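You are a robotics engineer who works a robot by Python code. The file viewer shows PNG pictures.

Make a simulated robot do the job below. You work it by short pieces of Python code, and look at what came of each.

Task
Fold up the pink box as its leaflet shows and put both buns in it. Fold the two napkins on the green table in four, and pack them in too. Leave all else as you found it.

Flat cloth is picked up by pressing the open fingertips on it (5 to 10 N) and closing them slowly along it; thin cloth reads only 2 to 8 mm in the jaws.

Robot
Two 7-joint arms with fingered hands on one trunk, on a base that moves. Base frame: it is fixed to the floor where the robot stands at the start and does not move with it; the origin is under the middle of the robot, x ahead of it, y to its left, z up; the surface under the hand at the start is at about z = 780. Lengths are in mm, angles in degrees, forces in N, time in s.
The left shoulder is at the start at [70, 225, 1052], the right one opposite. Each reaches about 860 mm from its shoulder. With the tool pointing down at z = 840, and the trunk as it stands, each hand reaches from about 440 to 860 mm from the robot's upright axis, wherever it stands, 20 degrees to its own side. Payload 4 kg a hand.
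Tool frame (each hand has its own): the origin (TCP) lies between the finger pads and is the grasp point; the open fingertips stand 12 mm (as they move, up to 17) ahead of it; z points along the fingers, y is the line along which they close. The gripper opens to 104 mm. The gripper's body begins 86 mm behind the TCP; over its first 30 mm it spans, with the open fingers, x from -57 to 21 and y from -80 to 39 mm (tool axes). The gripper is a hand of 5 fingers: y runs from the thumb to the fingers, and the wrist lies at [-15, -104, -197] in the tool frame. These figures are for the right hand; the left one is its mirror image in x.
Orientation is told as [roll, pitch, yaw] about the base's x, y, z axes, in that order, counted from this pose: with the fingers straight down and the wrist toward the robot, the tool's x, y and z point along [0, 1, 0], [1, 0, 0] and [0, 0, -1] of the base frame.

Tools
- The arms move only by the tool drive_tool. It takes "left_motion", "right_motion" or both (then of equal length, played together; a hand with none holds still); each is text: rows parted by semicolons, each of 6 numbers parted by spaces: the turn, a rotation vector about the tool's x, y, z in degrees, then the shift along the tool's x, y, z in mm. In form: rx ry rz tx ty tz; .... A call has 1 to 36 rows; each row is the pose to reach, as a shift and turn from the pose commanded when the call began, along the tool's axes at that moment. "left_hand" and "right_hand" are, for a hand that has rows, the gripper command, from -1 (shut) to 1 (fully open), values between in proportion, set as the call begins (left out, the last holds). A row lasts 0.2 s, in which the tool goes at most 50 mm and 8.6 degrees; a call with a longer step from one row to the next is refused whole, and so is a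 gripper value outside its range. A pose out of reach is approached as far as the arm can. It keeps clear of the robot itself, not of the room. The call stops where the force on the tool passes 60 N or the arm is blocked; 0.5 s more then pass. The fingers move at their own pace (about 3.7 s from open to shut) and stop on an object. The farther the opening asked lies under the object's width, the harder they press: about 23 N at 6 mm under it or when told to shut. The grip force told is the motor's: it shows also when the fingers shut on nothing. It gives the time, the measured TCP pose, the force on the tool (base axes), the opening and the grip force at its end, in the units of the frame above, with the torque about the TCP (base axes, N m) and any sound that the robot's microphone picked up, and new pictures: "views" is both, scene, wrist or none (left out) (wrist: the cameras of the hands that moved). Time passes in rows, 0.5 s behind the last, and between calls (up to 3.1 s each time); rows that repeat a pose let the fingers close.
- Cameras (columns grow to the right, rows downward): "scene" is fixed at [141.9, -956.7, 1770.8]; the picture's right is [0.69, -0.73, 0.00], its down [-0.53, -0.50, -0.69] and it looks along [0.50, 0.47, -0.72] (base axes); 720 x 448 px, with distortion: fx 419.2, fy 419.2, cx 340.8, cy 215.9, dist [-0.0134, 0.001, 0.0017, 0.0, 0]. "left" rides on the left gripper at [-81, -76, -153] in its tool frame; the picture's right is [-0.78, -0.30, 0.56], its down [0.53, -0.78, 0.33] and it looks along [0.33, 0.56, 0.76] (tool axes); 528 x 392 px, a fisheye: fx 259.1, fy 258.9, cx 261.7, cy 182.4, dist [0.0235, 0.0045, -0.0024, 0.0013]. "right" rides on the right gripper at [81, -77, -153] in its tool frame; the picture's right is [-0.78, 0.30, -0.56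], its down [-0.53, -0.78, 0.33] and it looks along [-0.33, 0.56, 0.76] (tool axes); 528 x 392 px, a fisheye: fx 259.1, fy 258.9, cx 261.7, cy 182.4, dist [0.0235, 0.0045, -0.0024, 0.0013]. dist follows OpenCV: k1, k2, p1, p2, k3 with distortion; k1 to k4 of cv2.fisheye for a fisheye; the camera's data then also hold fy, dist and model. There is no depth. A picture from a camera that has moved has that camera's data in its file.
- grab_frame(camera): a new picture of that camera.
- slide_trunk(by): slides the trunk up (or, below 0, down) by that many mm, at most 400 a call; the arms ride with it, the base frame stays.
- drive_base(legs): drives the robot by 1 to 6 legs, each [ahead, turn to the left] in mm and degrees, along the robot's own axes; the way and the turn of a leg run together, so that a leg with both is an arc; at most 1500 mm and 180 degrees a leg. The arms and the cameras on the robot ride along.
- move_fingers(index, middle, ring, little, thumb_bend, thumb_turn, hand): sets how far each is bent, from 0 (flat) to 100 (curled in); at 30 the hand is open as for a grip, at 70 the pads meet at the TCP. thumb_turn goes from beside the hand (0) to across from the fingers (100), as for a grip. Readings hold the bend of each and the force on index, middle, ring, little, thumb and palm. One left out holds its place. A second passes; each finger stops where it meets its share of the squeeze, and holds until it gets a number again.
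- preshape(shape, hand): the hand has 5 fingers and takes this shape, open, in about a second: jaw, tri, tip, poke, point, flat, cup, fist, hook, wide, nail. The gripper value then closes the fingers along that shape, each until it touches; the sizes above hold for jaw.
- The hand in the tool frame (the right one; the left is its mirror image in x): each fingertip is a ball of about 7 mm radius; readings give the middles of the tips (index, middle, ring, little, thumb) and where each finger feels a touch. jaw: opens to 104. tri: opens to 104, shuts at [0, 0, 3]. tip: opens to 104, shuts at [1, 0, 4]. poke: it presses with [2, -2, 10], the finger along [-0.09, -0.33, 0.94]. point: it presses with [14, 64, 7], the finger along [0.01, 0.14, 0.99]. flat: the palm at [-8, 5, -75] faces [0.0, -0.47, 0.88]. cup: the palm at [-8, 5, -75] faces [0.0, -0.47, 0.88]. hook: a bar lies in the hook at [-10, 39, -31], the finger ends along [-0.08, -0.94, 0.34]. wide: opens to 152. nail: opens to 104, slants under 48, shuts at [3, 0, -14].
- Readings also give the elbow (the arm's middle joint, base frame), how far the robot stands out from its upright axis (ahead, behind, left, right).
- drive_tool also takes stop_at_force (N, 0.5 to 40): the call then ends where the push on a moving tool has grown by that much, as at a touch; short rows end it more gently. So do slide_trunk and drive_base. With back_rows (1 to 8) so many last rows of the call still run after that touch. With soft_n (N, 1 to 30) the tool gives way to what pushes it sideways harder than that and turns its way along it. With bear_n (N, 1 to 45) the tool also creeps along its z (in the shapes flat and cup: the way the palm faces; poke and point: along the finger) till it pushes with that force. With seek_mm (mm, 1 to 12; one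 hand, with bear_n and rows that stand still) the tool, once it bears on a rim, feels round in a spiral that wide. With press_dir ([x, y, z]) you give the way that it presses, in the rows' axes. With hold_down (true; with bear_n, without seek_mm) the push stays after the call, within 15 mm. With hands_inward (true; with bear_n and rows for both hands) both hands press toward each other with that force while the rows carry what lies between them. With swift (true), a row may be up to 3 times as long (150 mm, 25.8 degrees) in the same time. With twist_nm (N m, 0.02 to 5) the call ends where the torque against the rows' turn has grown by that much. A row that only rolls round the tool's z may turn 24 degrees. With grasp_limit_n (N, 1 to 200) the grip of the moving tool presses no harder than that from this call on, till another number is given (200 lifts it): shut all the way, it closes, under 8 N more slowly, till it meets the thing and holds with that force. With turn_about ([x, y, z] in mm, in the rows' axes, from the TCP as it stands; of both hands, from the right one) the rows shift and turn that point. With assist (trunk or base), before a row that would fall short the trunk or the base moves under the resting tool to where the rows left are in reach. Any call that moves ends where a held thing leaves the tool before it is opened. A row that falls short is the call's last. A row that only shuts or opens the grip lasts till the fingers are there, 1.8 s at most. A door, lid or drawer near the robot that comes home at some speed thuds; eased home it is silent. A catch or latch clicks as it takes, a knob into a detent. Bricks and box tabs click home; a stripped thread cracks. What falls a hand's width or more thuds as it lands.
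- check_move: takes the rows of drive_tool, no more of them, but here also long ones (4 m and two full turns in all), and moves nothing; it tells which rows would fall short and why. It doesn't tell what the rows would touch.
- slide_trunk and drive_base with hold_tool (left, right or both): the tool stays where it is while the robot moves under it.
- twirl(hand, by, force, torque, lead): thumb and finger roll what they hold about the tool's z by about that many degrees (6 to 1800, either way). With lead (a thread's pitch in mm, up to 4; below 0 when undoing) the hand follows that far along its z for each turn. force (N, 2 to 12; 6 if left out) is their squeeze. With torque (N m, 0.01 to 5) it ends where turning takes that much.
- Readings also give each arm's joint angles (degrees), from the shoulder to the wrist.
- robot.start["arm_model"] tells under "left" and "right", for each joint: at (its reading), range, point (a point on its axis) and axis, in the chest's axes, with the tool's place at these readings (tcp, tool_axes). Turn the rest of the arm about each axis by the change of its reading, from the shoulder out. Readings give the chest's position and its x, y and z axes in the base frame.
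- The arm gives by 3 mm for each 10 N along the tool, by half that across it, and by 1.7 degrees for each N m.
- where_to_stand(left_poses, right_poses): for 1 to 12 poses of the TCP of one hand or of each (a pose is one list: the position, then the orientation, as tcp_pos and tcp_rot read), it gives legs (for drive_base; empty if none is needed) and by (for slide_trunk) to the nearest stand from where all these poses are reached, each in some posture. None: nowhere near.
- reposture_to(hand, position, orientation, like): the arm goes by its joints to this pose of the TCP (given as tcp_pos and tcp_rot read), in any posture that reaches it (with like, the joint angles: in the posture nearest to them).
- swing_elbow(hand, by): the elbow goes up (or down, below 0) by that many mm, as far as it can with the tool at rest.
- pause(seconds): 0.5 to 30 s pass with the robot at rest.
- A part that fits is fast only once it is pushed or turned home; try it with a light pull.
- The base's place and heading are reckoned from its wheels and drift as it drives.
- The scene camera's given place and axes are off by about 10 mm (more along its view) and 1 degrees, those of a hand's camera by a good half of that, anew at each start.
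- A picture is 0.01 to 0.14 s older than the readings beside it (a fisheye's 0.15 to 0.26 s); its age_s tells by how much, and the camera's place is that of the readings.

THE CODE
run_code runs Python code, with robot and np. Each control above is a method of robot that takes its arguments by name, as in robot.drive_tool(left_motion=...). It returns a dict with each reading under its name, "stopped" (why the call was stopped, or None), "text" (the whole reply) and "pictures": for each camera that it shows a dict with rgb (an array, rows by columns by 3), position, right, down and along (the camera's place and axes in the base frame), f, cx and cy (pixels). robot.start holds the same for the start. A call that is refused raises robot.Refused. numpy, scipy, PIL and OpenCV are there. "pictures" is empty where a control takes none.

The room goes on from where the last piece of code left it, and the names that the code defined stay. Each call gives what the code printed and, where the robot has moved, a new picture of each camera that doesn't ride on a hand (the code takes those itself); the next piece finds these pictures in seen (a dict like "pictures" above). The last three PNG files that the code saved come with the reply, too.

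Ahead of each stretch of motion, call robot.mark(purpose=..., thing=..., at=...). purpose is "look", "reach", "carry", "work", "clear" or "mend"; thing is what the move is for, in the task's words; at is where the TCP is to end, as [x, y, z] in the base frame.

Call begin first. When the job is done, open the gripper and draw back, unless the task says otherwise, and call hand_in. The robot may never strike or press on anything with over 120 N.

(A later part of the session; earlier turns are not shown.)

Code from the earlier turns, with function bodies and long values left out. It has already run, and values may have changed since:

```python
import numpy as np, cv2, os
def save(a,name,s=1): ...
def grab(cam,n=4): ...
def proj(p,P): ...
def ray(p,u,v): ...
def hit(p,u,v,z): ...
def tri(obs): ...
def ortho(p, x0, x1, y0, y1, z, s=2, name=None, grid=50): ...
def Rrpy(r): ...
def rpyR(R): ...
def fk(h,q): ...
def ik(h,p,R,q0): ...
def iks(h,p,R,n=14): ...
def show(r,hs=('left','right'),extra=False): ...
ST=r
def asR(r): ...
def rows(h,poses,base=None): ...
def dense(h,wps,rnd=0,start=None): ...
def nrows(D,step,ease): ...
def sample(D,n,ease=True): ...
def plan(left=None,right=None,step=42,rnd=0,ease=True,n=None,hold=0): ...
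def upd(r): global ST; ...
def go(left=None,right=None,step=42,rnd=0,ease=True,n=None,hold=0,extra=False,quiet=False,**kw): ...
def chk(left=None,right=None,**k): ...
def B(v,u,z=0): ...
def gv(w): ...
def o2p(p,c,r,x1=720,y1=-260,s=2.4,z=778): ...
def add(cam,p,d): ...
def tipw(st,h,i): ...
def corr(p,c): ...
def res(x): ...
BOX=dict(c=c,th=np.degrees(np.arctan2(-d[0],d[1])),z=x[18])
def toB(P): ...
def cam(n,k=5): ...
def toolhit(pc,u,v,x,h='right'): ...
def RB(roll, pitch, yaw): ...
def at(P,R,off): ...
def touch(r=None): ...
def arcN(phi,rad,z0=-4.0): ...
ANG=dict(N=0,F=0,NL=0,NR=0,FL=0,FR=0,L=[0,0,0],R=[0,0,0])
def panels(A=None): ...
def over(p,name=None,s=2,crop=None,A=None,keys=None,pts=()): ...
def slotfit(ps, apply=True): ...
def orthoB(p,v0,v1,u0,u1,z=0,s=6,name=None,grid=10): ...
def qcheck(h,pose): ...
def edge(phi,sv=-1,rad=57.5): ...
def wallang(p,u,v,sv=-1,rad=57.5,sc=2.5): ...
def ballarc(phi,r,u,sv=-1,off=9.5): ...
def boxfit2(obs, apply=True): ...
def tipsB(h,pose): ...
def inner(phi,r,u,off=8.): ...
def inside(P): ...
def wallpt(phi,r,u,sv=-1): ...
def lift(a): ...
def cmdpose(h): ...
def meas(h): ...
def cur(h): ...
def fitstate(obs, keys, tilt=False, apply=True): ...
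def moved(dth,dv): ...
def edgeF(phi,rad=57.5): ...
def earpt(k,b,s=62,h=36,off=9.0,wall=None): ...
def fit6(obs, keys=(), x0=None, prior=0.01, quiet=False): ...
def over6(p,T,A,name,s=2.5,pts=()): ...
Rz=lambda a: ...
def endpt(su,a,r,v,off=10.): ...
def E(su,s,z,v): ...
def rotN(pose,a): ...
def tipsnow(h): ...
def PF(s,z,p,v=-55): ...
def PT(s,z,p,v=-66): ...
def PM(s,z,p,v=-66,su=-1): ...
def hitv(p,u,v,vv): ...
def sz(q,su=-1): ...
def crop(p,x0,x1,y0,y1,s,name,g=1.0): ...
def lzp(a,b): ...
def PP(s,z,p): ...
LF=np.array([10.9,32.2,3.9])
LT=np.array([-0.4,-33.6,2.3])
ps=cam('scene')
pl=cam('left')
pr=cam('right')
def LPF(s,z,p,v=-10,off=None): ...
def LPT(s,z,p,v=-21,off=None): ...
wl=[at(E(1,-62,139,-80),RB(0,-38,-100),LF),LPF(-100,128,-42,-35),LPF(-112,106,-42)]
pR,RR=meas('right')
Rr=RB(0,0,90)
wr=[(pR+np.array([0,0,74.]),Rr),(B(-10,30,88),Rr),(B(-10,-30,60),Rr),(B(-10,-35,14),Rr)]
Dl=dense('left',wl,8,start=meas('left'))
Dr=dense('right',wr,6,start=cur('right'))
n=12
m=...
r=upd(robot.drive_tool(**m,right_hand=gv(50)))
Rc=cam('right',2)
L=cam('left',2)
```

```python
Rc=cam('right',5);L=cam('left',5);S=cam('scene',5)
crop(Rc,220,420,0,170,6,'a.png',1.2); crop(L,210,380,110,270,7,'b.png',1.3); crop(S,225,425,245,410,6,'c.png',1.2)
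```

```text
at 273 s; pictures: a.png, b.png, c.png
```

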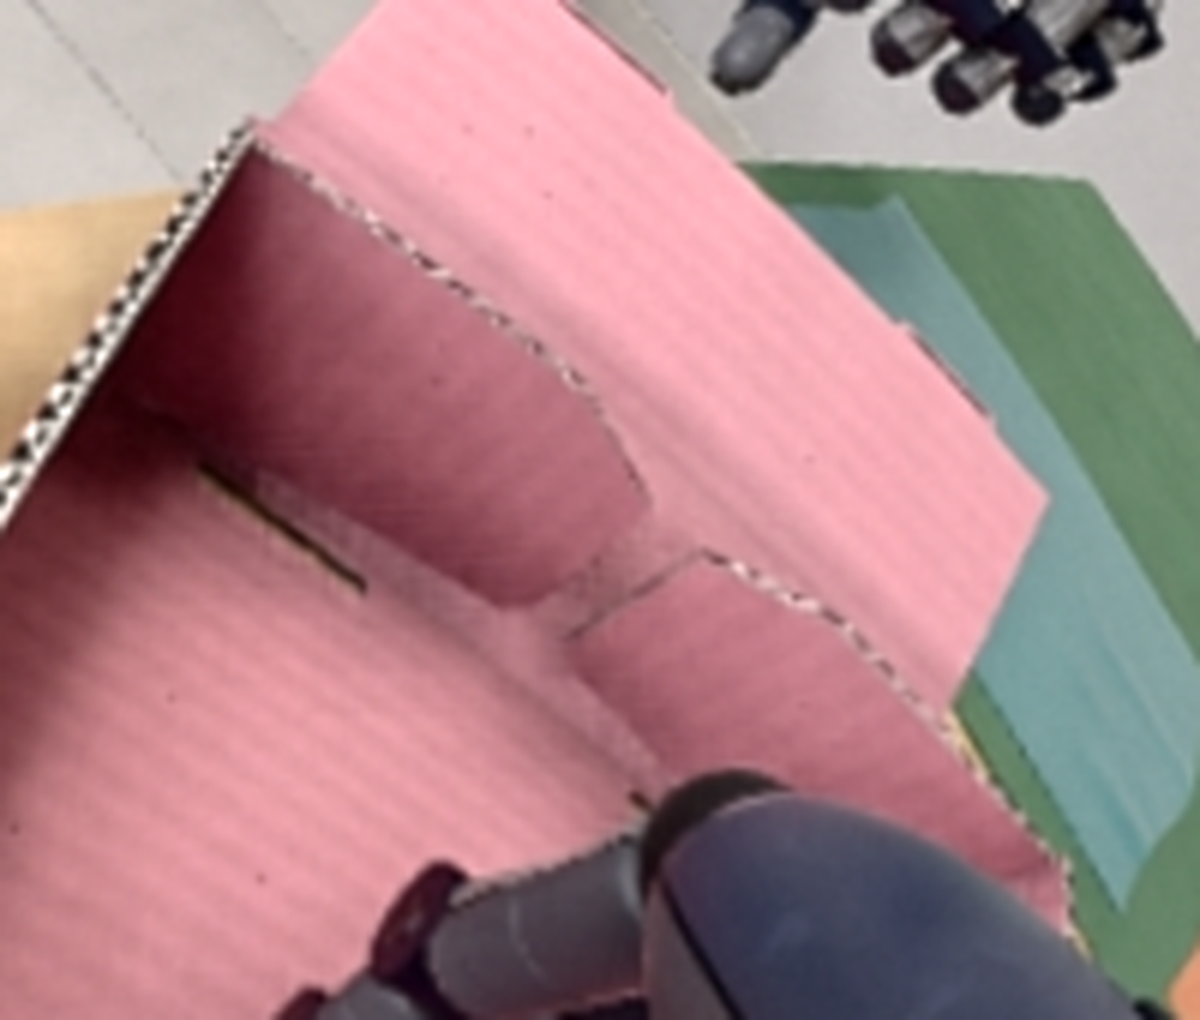

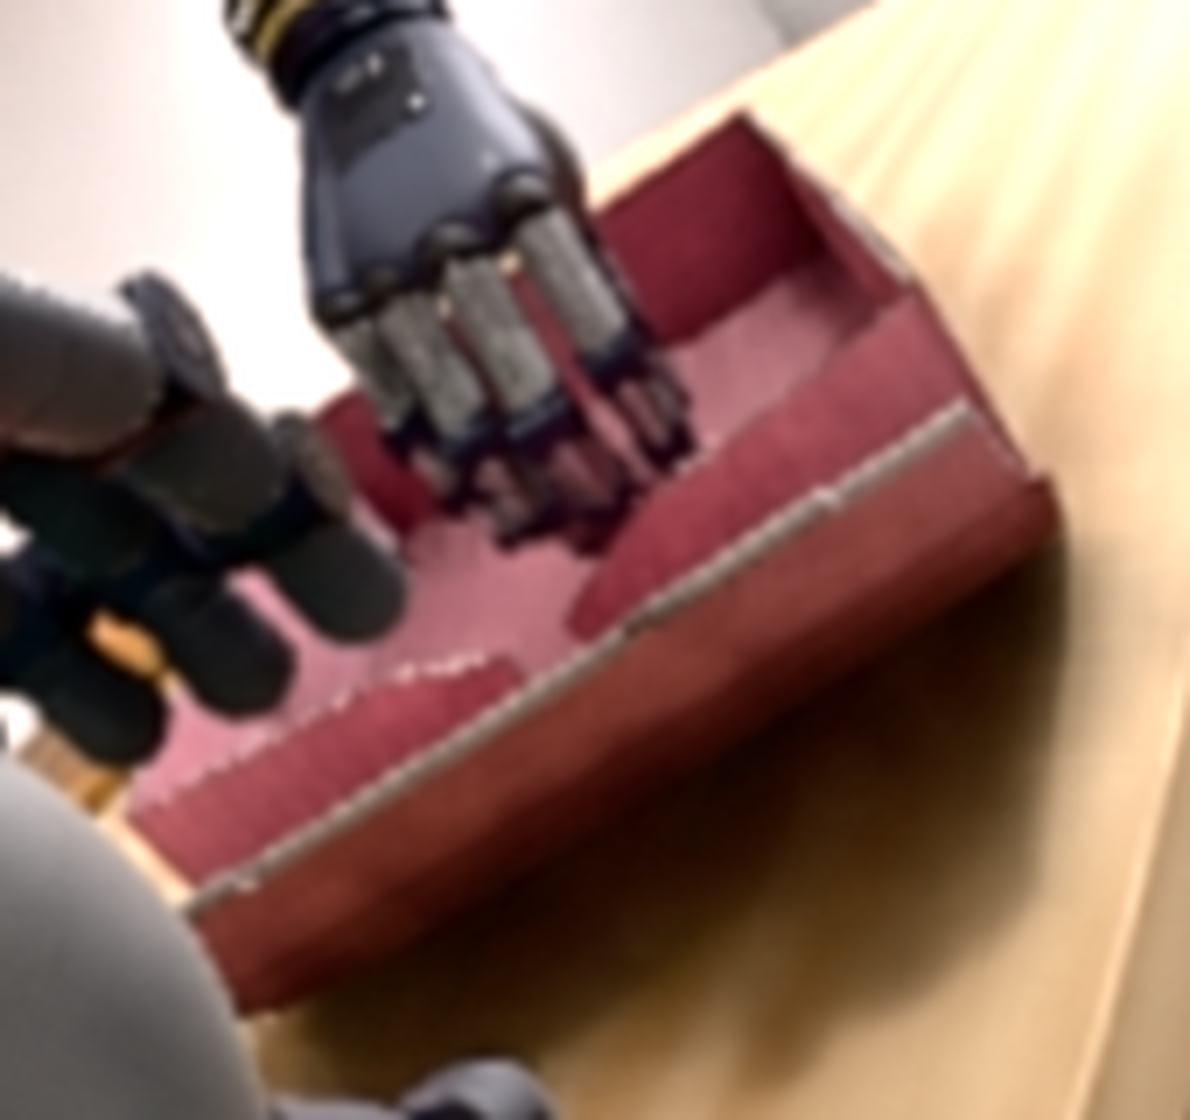

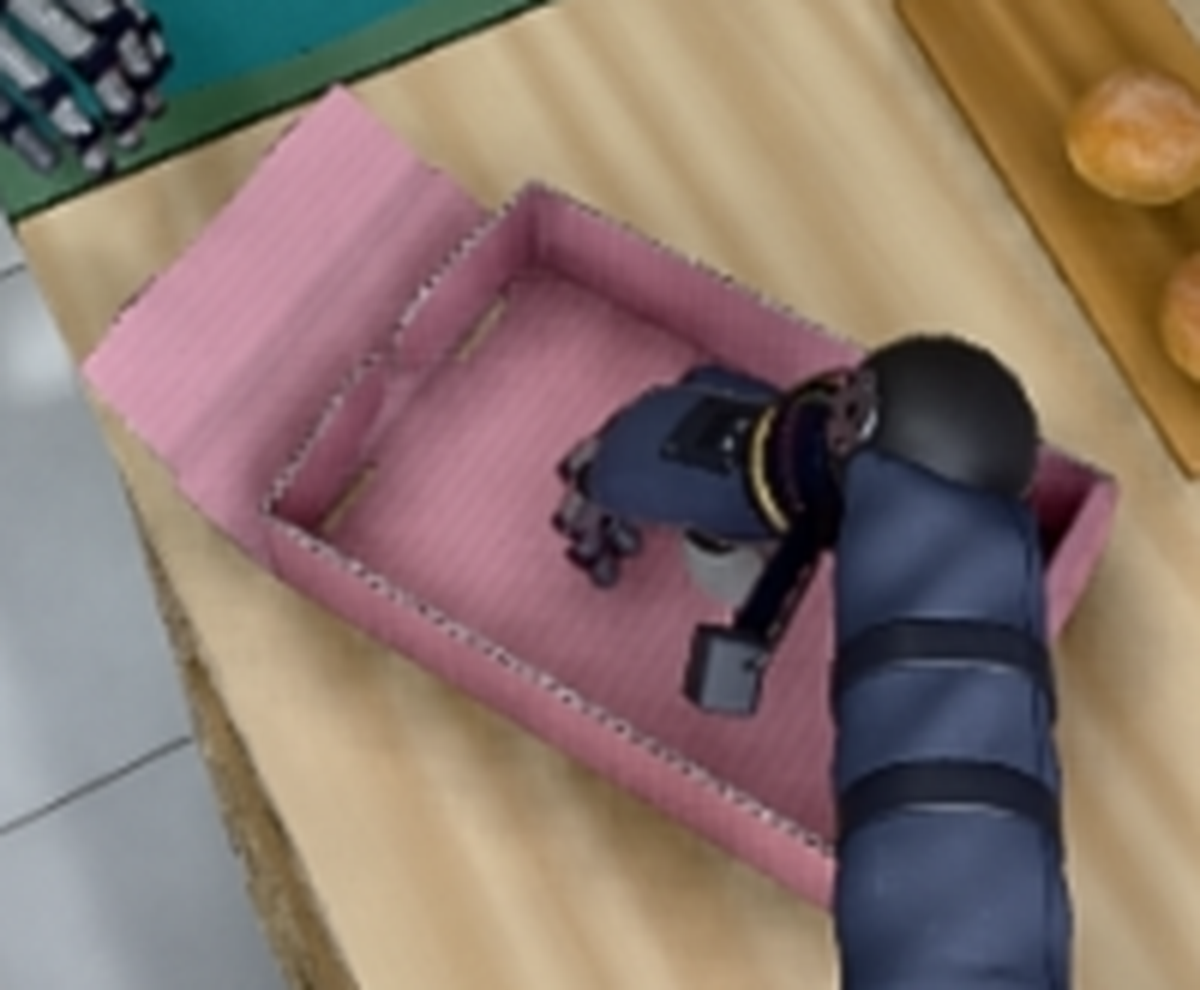

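```python
def cp(p,x0,y0,s):
    return lambda a,b,k,i:(p,(x0+(a+.5)/s)*2.5-.5,(y0+(b+.5)/s)*2.5-.5,k,i)
a=cp(Rc,220,0,6);b=cp(L,210,110,7);c=cp(S,225,245,6)
obs=[a(200,462,None,(-69,141.85,0)),a(366,590,None,(-33.5,141.85,0)),a(632,796,None,(33.5,141.85,0)),a(250,135,'N',1),a(5,495,'N',(1,2)),a(1048,497,'L2',2),a(650,505,'NL',3),a(705,550,'FL',3),
 b(748,108,'N',2),b(915,285,'N',1),b(965,405,'L2',3),b(1052,482,'L0',3),
 c(85,372,'L2',3),c(342,88,'L2',2),c(530,187,'F',1),c(268,512,'N',1),c(1115,480,'F',2),c(830,850,'N',(1,2)),c(485,325,None,(51.3,141.85,0)),c(348,497,None,(-51.3,141.85,0))]
print(panels()['N'],panels()['L2'])
fitstate(obs,['N','F','L0','L1','NL','FL'])
over(Rc,'r.png',2.5);over(L,'l.png',2.5);over(S,'s.png',6,crop=(225,425,245,410))
```

```text
[[ -98.3         145.3           0.        ]
 [ -98.80177579  145.3          57.49781058]
 [ -98.80177579 -145.3          57.49781058]
 [ -98.3        -145.3           0.        ]] [[-91.         198.44195547  42.74537604]
 [ 91.         198.44195547  42.74537604]
 [ 91.         240.95742206  78.42008838]
 [-91.         240.95742206  78.42008838]]
[ 545.3 -604.7   12.8] {'N': 88.5, 'F': 90.8, 'L0': 30.7, 'L1': 7.9, 'NL': 86.6, 'FL': 80.4} [-0.1  2.  -1.3  0.2 -1.8  0.2 -0.1 -1.4  0.1 -1.4  0.5 -1.3 -0.1 -0.1
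 -0.  -0.9  0.  -1.3 -0.4 -2.3  0.  -1.4  0.8 -1.3 -0.7 -0.7 -1.1 -0.2
 -1.1 -1.6  0.1 -0.7 -0.5 -0.3 -0.2  0.5  0.3  0.2]
at 273 s; pictures: r.png, l.png, s.png
```

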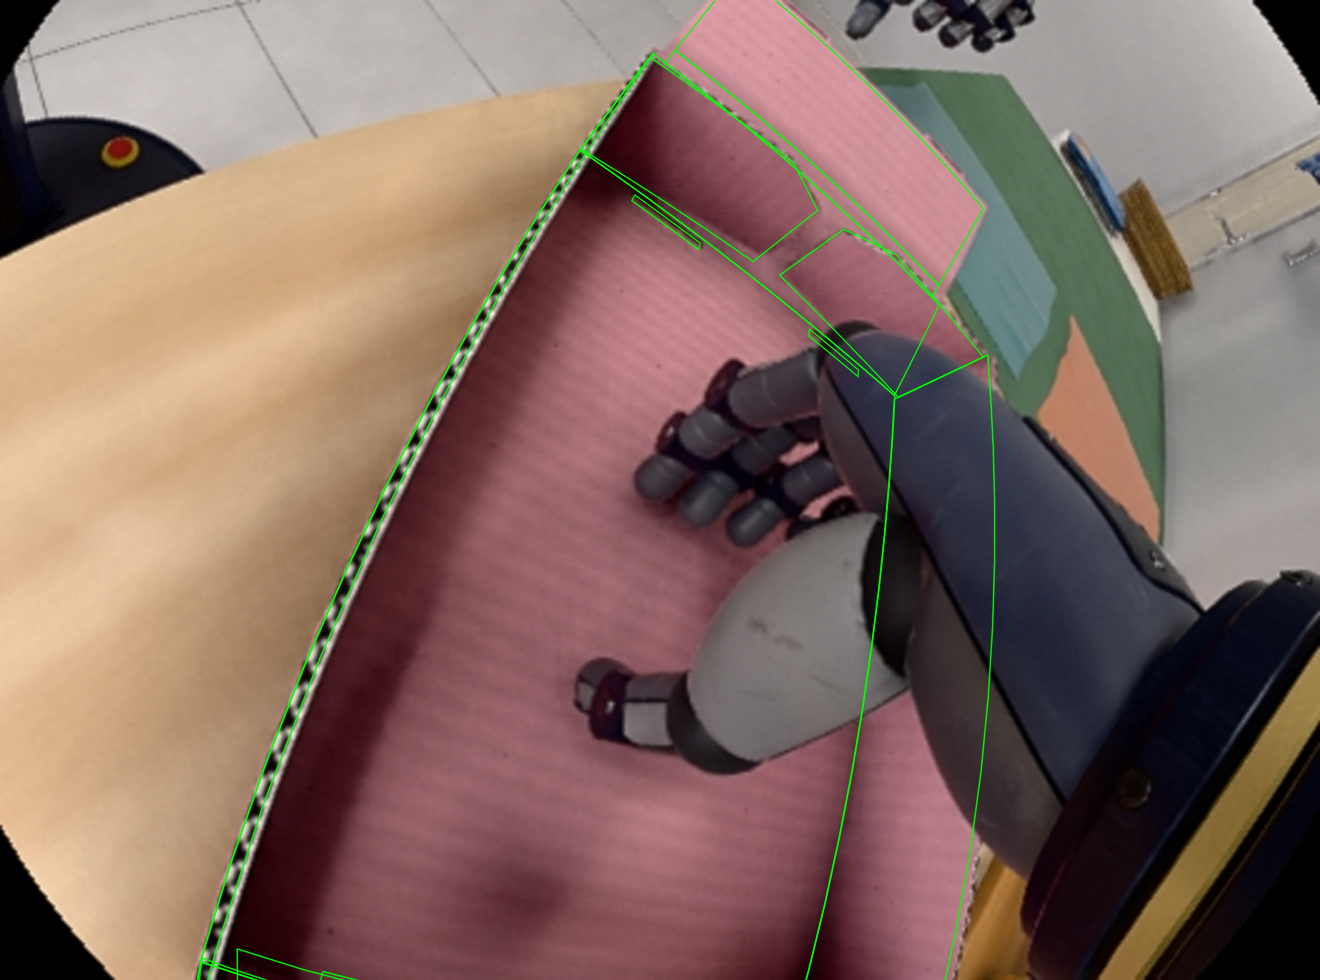

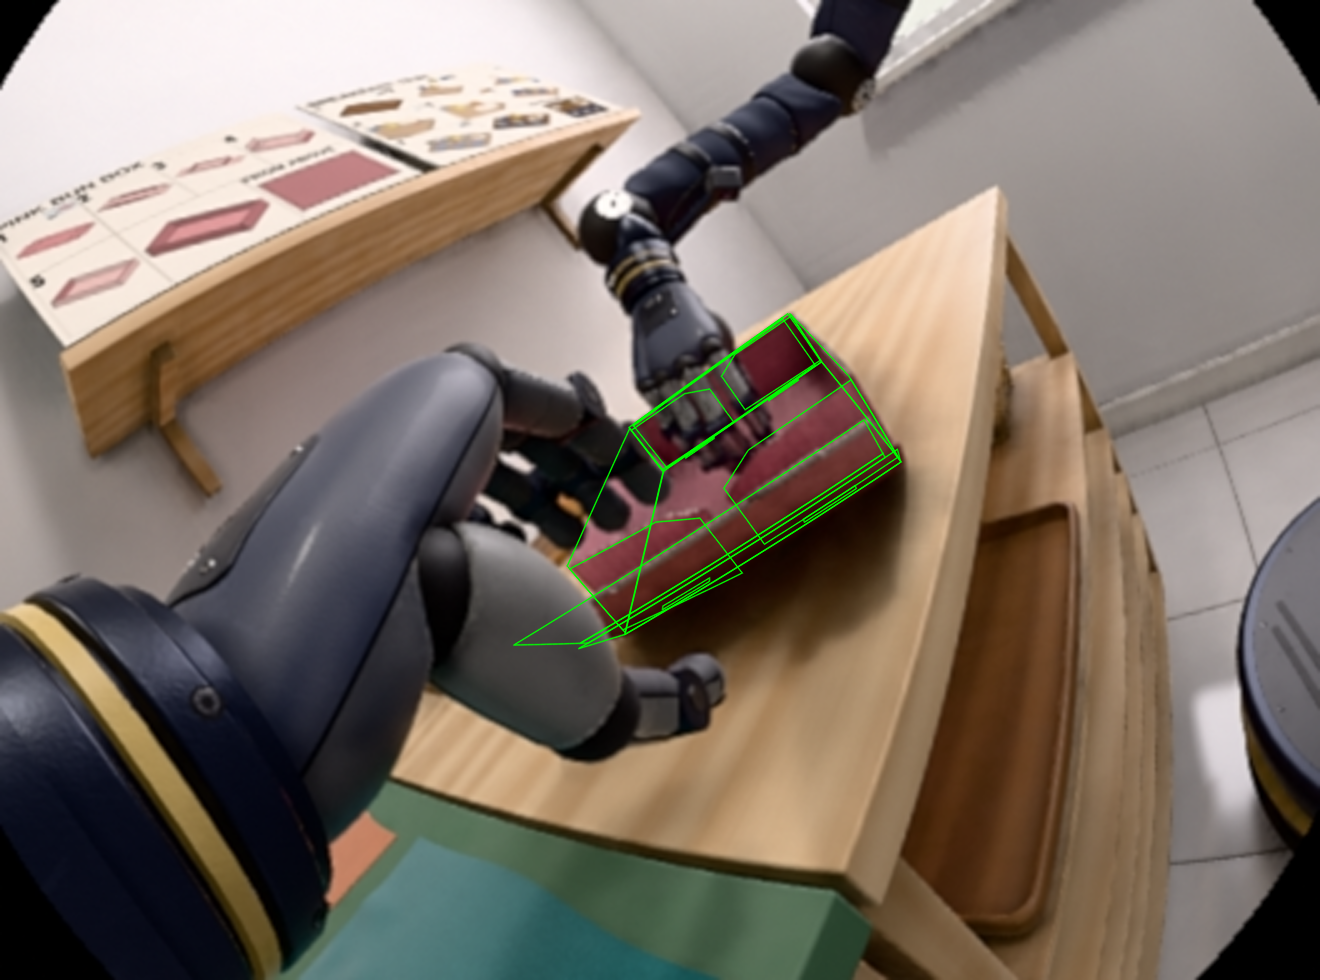

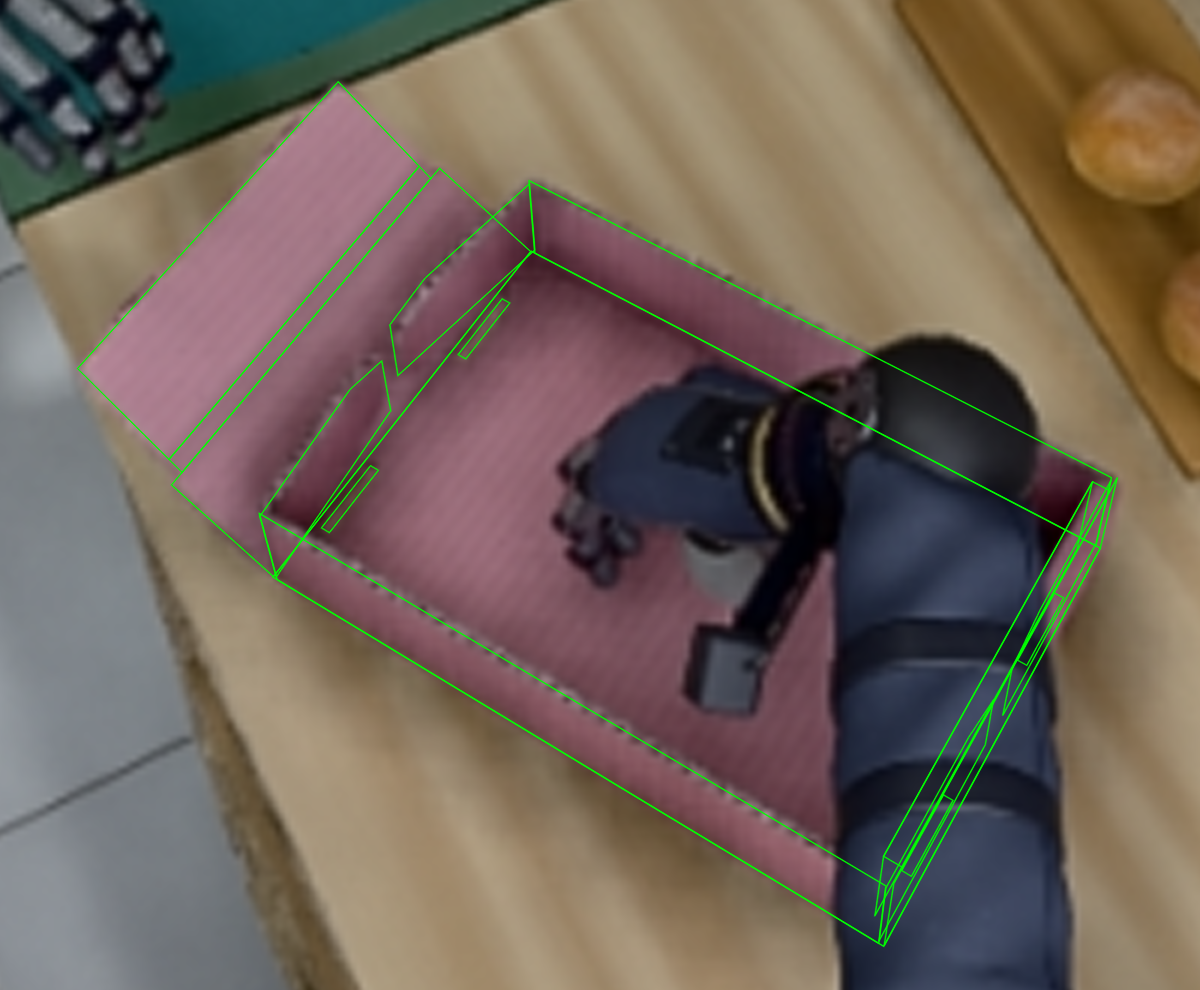

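```python
base=meas('right'); Rr=Rrpy([-0.3,-0.5,98.8]); tp=np.array([base[0][0],base[0][1],BOX['z']+10.5])
robot.mark(purpose='work',thing='pink box: hold its floor down',at=[float(x) for x in tp])
ps=[(base[0]+(tp-base[0])*k,Rr) for k in (.5,1,1,1,1,1)]
r=upd(robot.drive_tool(right_motion=rows('right',ps,base=base),bear_n=28,hold_down=True)); show(r,extra=True)
print(tipsB('right',meas('right')))
Rc=cam('right',4);L=cam('left',2)
over(Rc,'r.png',5,crop=(200,430,0,180))
print(panels()['L2'],panels()['L0'])
```

```text
t 274.7 stopped: None
  left [459.2, -302.9, 871.7] [0.0, -41.7, -81.1] F [0.4, -2.0, 0.5] w 50.0 gf 0.1 ff [0.1, 0.0, 0.0, 0.1, 0.0, 0.1]
    tips [[-6.1, 31.8, 4.3], [10.8, 31.7, 3.9], [26.8, 33.2, 0.1], [42.4, 33.4, -11.9], [0.0, -33.0, 2.4]] bend [51.0, 51.0, 51.0, 51.0, 50.0, 100.0] q [21.8, 51.1, -20.9, 74.3, 133.3, -80.2, -92.1] elb [136.0, -108.0, 982.0]
  right [523.4, -616.2, 795.6] [-0.8, -0.4, 98.8] F [-0.9, -2.3, 29.8] w 50.0 gf 0.1 ff [7.9, 1.8, 0.0, 0.1, 20.4, 0.0]
    tips [[6.4, 30.6, 4.0], [-10.9, 32.7, 4.2], [-28.3, 33.4, -0.4], [-43.6, 35.4, -12.0], [-0.2, -33.6, 2.6]] bend [52.0, 50.0, 51.0, 51.0, 51.0, 100.0] q [56.7, 20.2, -64.2, 67.7, 89.6, -70.1, -64.6] elb [308.0, -908.0, 1006.0]
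  > right joints allow a turn about the tool's z of: [170.0, -60.0]
[[-28.1  24.7   9. ]
 [-10.7  25.5   9.1]
 [  6.6  25.   13.9]
 [ 21.9  25.8  25.7]
 [-26.  -39.8  10.1]]
[[-91.         204.03022136  34.89416662]
 [ 91.         204.03022136  34.89416662]
 [ 91.         247.35888478  69.57668276]
 [-91.         247.35888478  69.57668276]] [[-98.         147.5          0.        ]
 [ 98.         147.5          0.        ]
 [ 98.         197.78464826  29.89488501]
 [-98.         197.78464826  29.89488501]]
at 275 s; pictures: scene, r.png
```

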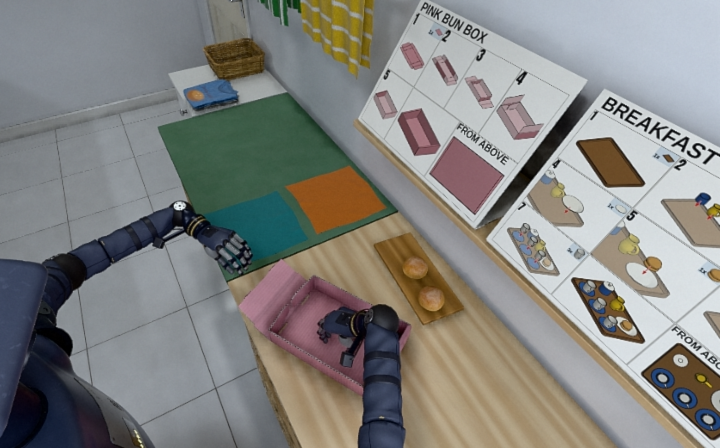

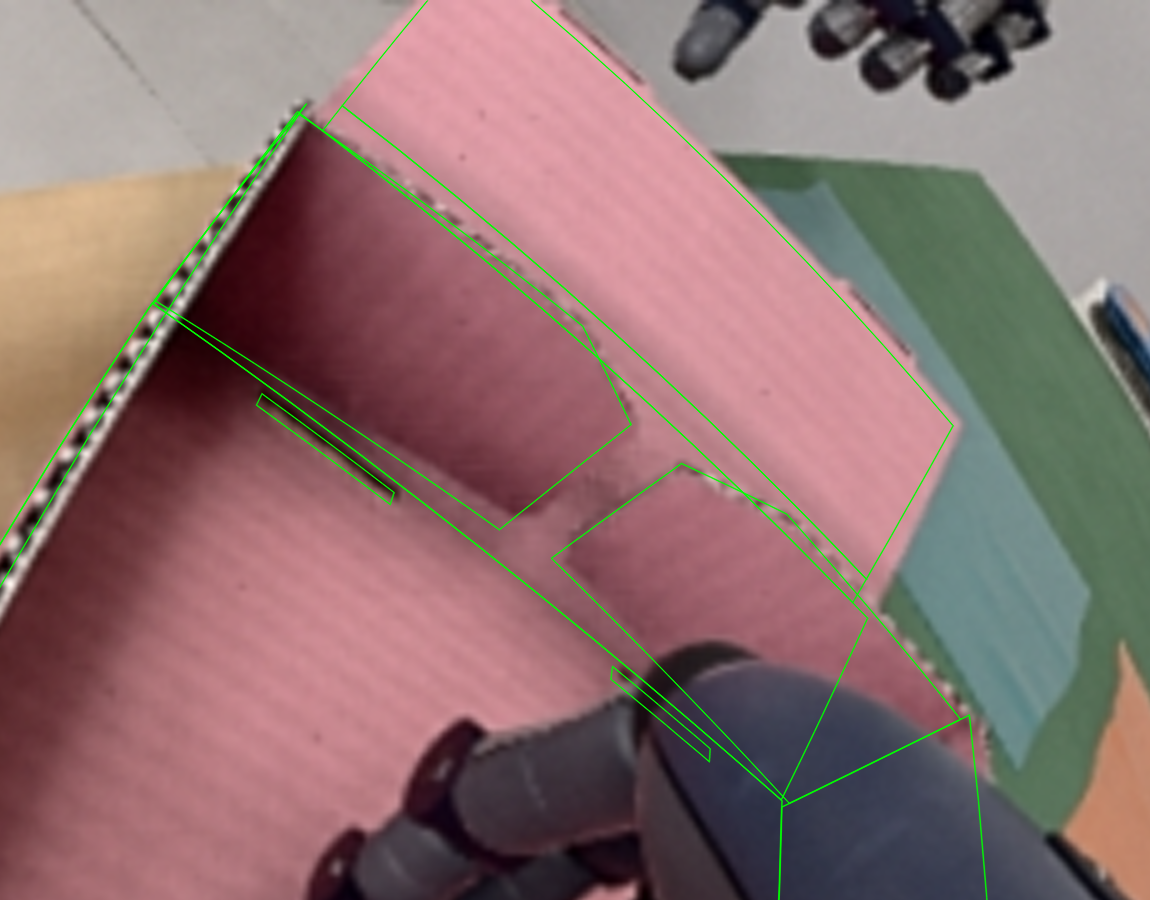

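```python
LF=np.array([11.3,28.0,3.8]); LT=np.array([0.2,-29.5,2.5])
w=[LPF(*x) for x in ((-120,72,-44),(-113,57,-44),(-98,56,-44),(-72,84,-43),(-40,100,-43),(-10,105,-43),(8.7,103,-43),(22,95,-44),(28,83,-43))]
base=meas('left'); print(tipsB('left',base)[[1,4]])
D=dense('left',w,2.5,start=base); n=nrows(D,20,True); ps=sample(D,n); print(n)
print([ (sz(toB(p+R@LF),1).tolist()) for p,R in ps])
m=dict(left_motion=rows('left',ps,base=base))
print(robot.check_move(**m)['text'][:100])
robot.mark(purpose='work',thing='pink box: raise the left end wall and roll it over',at=[float(x) for x in w[-1][0]])
r=upd(robot.drive_tool(**m,left_hand=gv(42))); show(r,extra=True); touch()
print(tipsB('left',meas('left')))
Rc=cam('right',2);L=cam('left',2)
ANG['L']=[86,70,0];ANG['NL']=90;ANG['FL']=90
over(Rc,'r.png',5,crop=(200,430,0,180)); save(L['rgb'],'l.png',2.5)
```

```text
[[ -8.  286.5 107.2]
 [-15.4 336.4  65.2]]
14
[[-139.9, 101.9], [-134.2, 93.4], [-124.9, 79.4], [-115.5, 62.3], [-98.3, 56.8], [-84.3, 70.8], [-70.2, 84.8], [-52.5, 93.8], [-34.0, 101.0], [-14.4, 104.3], [5.4, 103.3], [20.6, 95.5], [26.4, 86.3], [28.0, 83.0]]
every row is in reach
left fingertips at the last pose, as now bent (base frame): [[496.0, -497.0, 8
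t 278.0 stopped: None
  left [494.0, -469.9, 852.7] [0.3, -43.6, -77.1] F [-1.3, 0.4, 2.7] w 42.5 gf 0.0 ff [1.5, 2.5, 0.0, 0.0, 0.0, 0.1]
    tips [[-5.6, 28.2, 4.2], [12.0, 30.1, 3.4], [25.9, 29.7, -0.2], [43.0, 29.7, -12.1], [0.0, -28.7, 2.6]] bend [53.0, 53.0, 53.0, 54.0, 53.0, 100.0] q [24.8, 37.7, -31.0, 84.1, 122.6, -57.3, -84.0] elb [167.0, -167.0, 937.0]
  right [523.4, -616.6, 795.7] [-0.9, -0.5, 98.6] F [1.6, -2.4, 26.6] w 50.7 gf 0.0 ff [10.9, 0.0, 0.1, 0.1, 17.0, 0.1]
    tips [[5.2, 32.2, 3.3], [-11.1, 32.7, 4.3], [-28.3, 33.4, -0.4], [-43.6, 35.4, -12.0], [-0.2, -33.6, 2.6]] bend [50.0, 51.0, 51.0, 51.0, 51.0, 100.0] q [56.6, 20.4, -64.1, 67.9, 89.7, -69.9, -64.6] elb [308.0, -909.0, 1006.0]
  > left joints allow a turn about the tool's z of: [120.0, -40.0]
['left_touch: [[-9.4, 30.0, 12.3], [7.9, 27.6, 11.7], -, -, -]', 'right_touch: [[10.3, 35.1, 11.9], -, -, -, [4.4, -37.9, 11.4]]']
[[-25.7 119.5  86.4]
 [ -8.1 118.8  88.3]
 [  5.8 121.6  90.7]
 [ 22.8 129.9  99.4]
 [-20.1 161.8  48.3]]
at 278 s; pictures: scene, r.png, l.png
```

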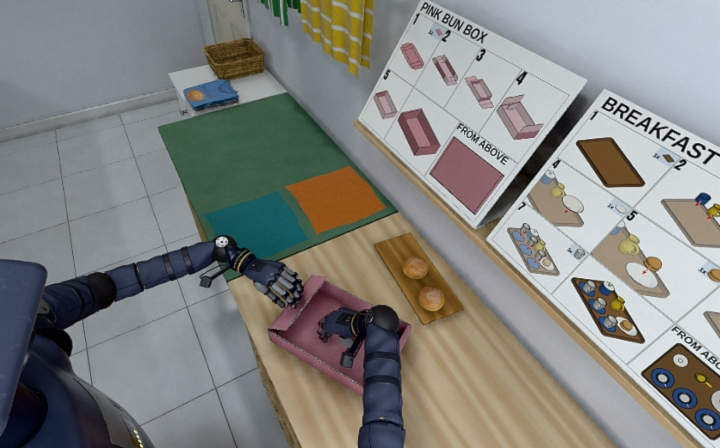

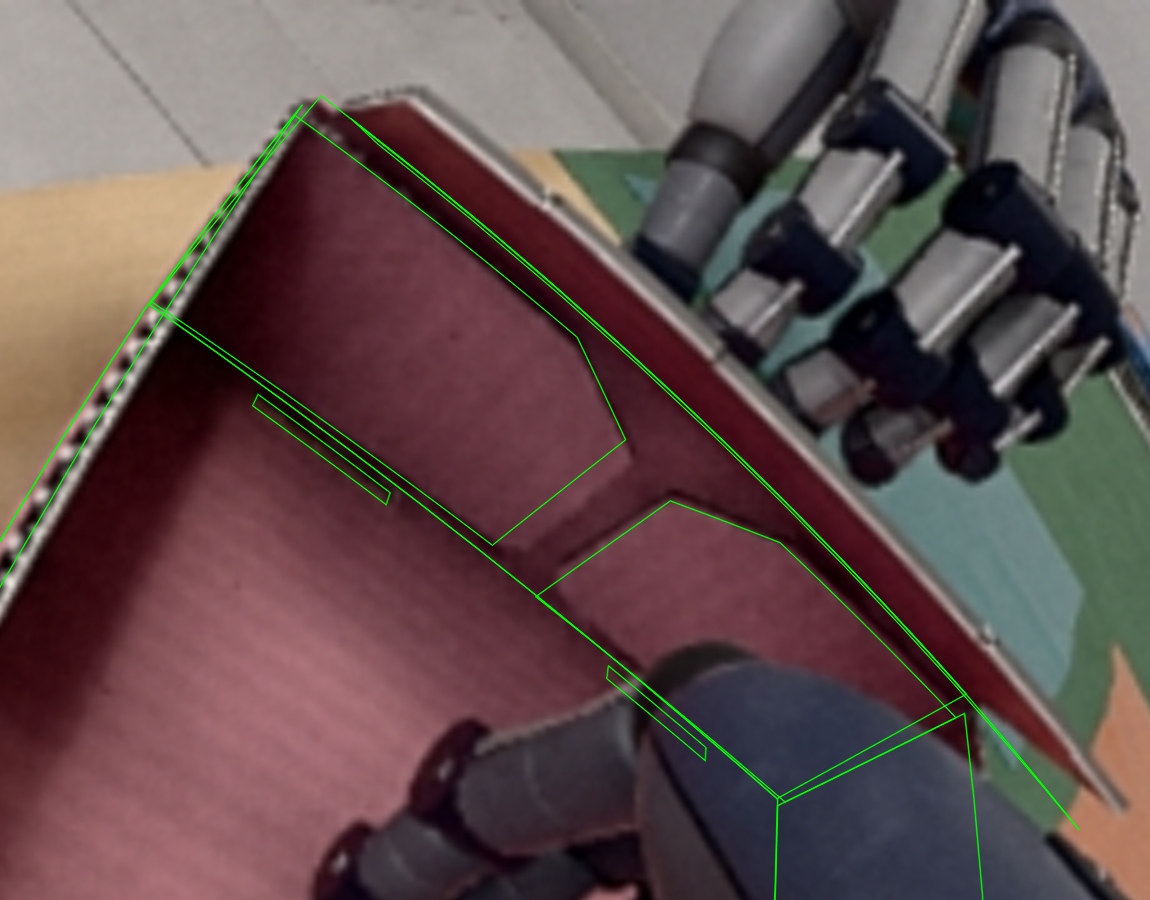

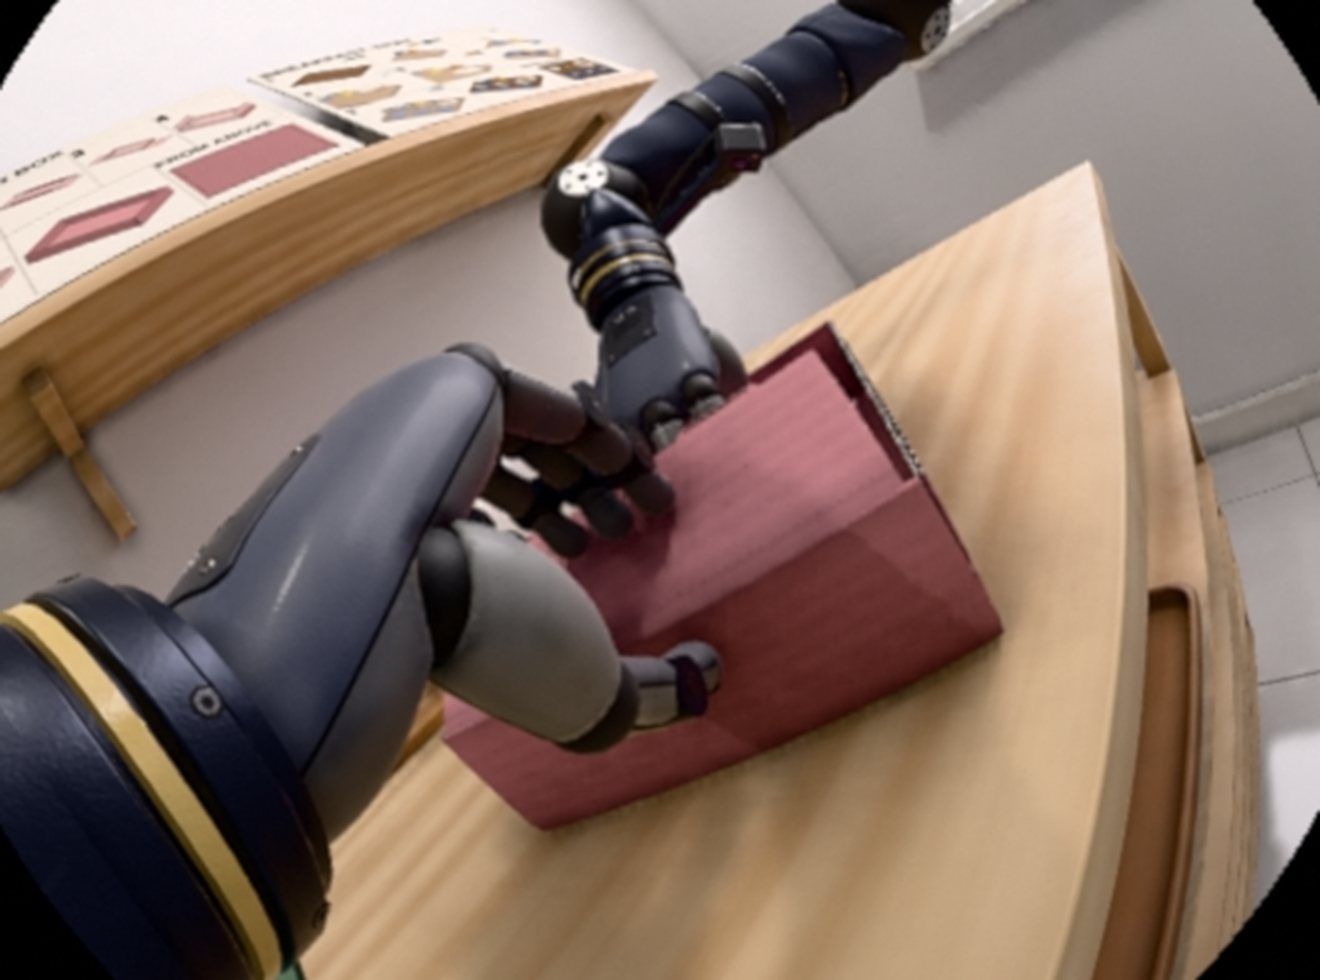

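```python
Rc=cam('right',6);L=cam('left',4);S=cam('scene',4)
crop(Rc,230,430,0,170,6,'a.png',1.7); crop(L,290,410,120,270,8,'b.png',1.3)
a=cp(Rc,200,0,5); 
obs=[a(258,398,None,(-69,141.85,0)),a(388,497,None,(-33.5,141.85,0)),a(305,108,'N',1),a(0,590,'N',(1,2)),a(410,97,'L2',3),a(1122,805,'L2',2),a(632,462,'NL',3),a(672,503,'FL',3),
 (L,815,350,'L2',3),(L,1001,631,'L0',0),(L,543,829,'L0',1),(L,443,738,'L0',2),(L,921,477,'L0',3),(L,830,323,'N',2)]
fitstate(obs,['N','L0','L1','NL','FL'],apply=False)
```

```text
[ 544.2 -604.3   12.5] {'N': 89.6, 'L0': 89.1, 'L1': 59.1, 'NL': 94.0, 'FL': 91.1} [-0.5 -0.4 -0.1 -0.4  0.5 -0.6 -0.2  0.4 -0.1 -2.2  0.9 -2.7 -0.2 -0.6
 -0.  -1.2 -0.3  0.5 -1.9 -1.9 -0.4 -2.   0.1 -2.3  0.3 -0.5 -1.2]
at 278 s; pictures: a.png, b.png
```

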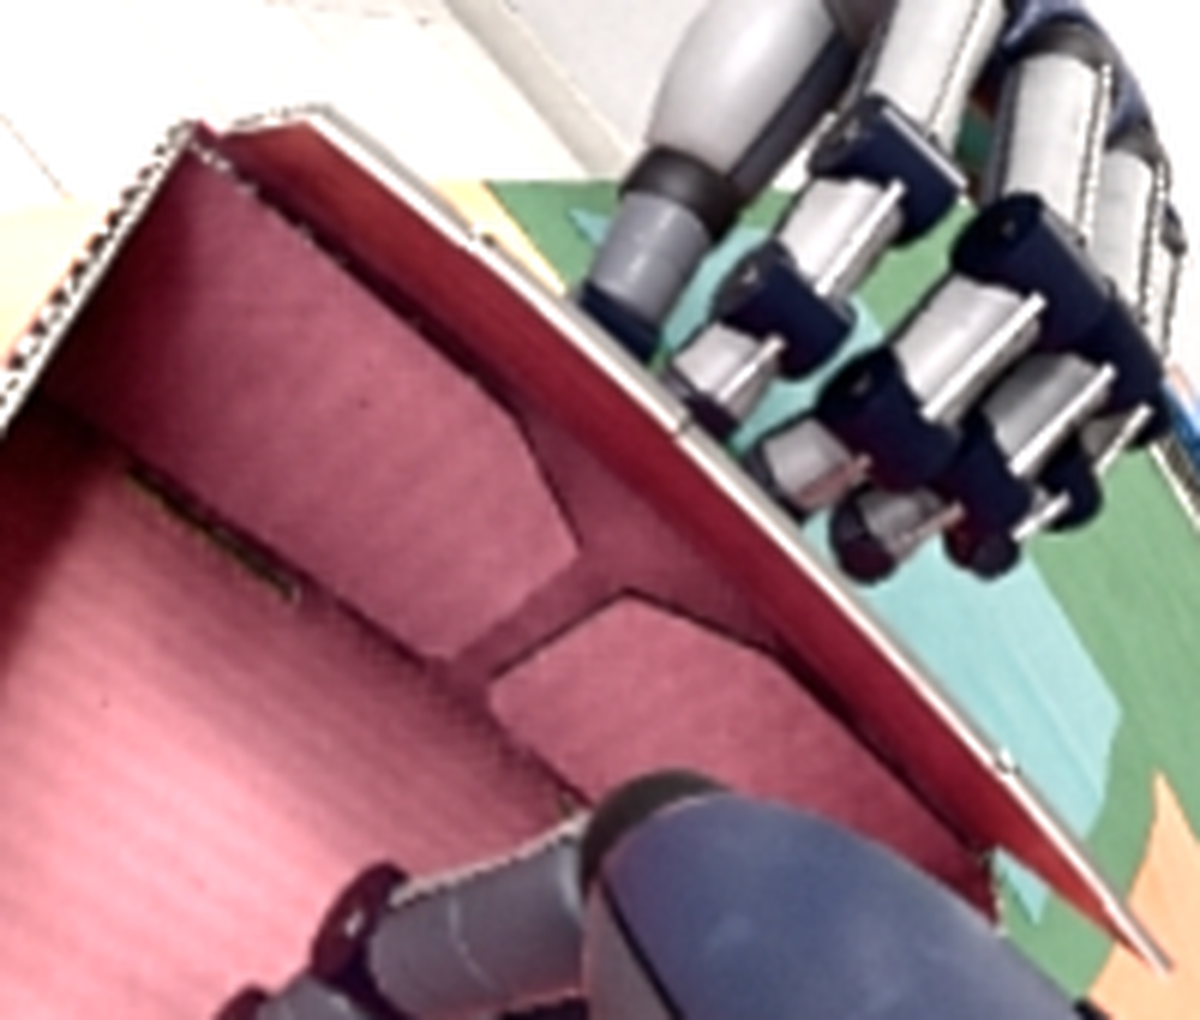

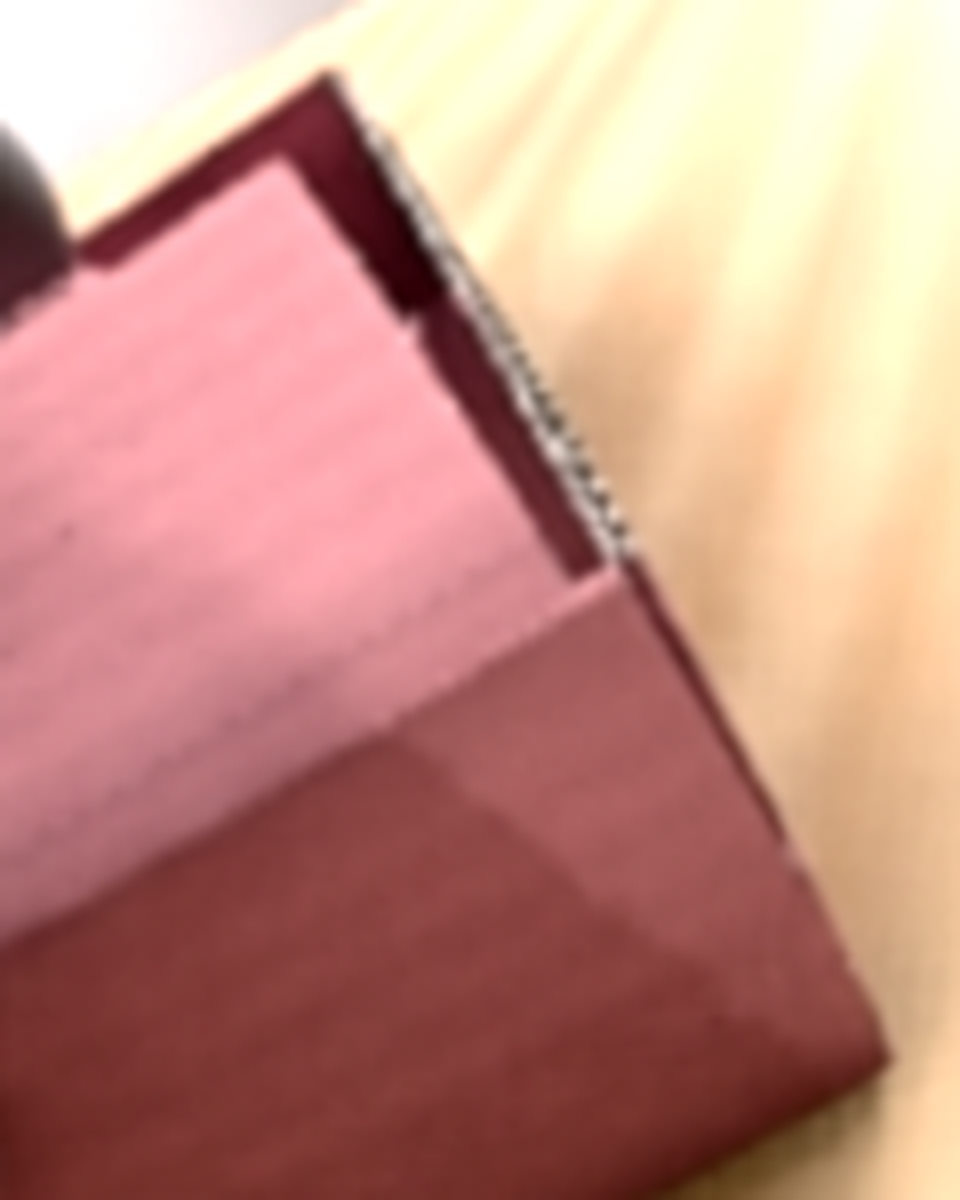

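```python
base=w[-1]
BOX['c']=np.array([544.6,-604.5]);BOX['th']=12.6
LT38=np.array([0.2,-27.3,2.6]);LF38=np.array([11.3,26,3.8])
w=[LPT(-15.5,35,-41,off=LT38),LPT(-14,28,-35,off=LT38)]
for x in w: print(sz(toB(x[0]+x[1]@LF38),1))
ps=sample(dense('left',w,1,start=base),6,False)
r=upd(robot.drive_tool(left_motion=rows('left',ps,base=base),left_hand=gv(38))); show(r,extra=True); touch()
print(tipsB('left',meas('left')))
Rc=cam('right',3);L=cam('left',2)
ANG['L']=[84,95,0];ANG['NL']=90;ANG['FL']=90
over(Rc,'r.png',5,crop=(200,430,0,180)); crop(Rc,230,430,0,170,6,'a.png',1.7); save(L['rgb'],'l.png',2.5)
```

```text
[25.5 69.1]
[30.3 57.6]
t 279.8 stopped: None
  left [495.0, -472.0, 832.0] [0.5, -35.8, -77.2] F [-1.2, -0.9, 6.3] w 38.8 gf 0.0 ff [1.0, 2.6, 0.1, 0.1, 0.0, 0.0]
    tips [[-6.8, 25.3, 4.3], [10.0, 28.1, 4.8], [26.8, 27.1, -0.4], [43.0, 28.5, -12.0], [-0.8, -27.0, 3.3]] bend [55.0, 53.0, 55.0, 55.0, 55.0, 100.0] q [27.7, 38.8, -35.8, 85.1, 115.2, -55.0, -78.2] elb [177.0, -163.0, 945.0]
  right [523.5, -616.6, 795.4] [-0.9, -0.3, 98.5] F [1.4, -0.6, 26.3] w 51.0 gf 0.1 ff [6.8, 0.4, 0.0, 0.0, 21.0, 0.1]
    tips [[5.2, 32.8, 3.7], [-11.1, 32.7, 4.3], [-28.3, 33.4, -0.4], [-43.6, 35.4, -12.0], [0.2, -32.6, 3.2]] bend [50.0, 51.0, 51.0, 51.0, 50.0, 100.0] q [56.7, 20.3, -64.2, 67.9, 89.5, -69.9, -64.3] elb [308.0, -909.0, 1006.0]
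  > left joints allow a turn about the tool's z of: [130.0, -30.0]
['left_touch: [[-6.0, 22.3, 8.0], [12.0, 25.7, 13.0], -, -, -]', 'right_touch: [[9.2, 34.6, 11.3], [-6.7, 31.6, 12.1], -, -, [4.2, -37.2, 12.5]]']
[[-26.2 117.   60.6]
 [ -9.4 114.6  61.9]
 [  7.4 118.6  65.7]
 [ 23.4 124.4  76. ]
 [-20.3 160.1  30.8]]
at 280 s; pictures: scene, r.png, a.png, l.png
```

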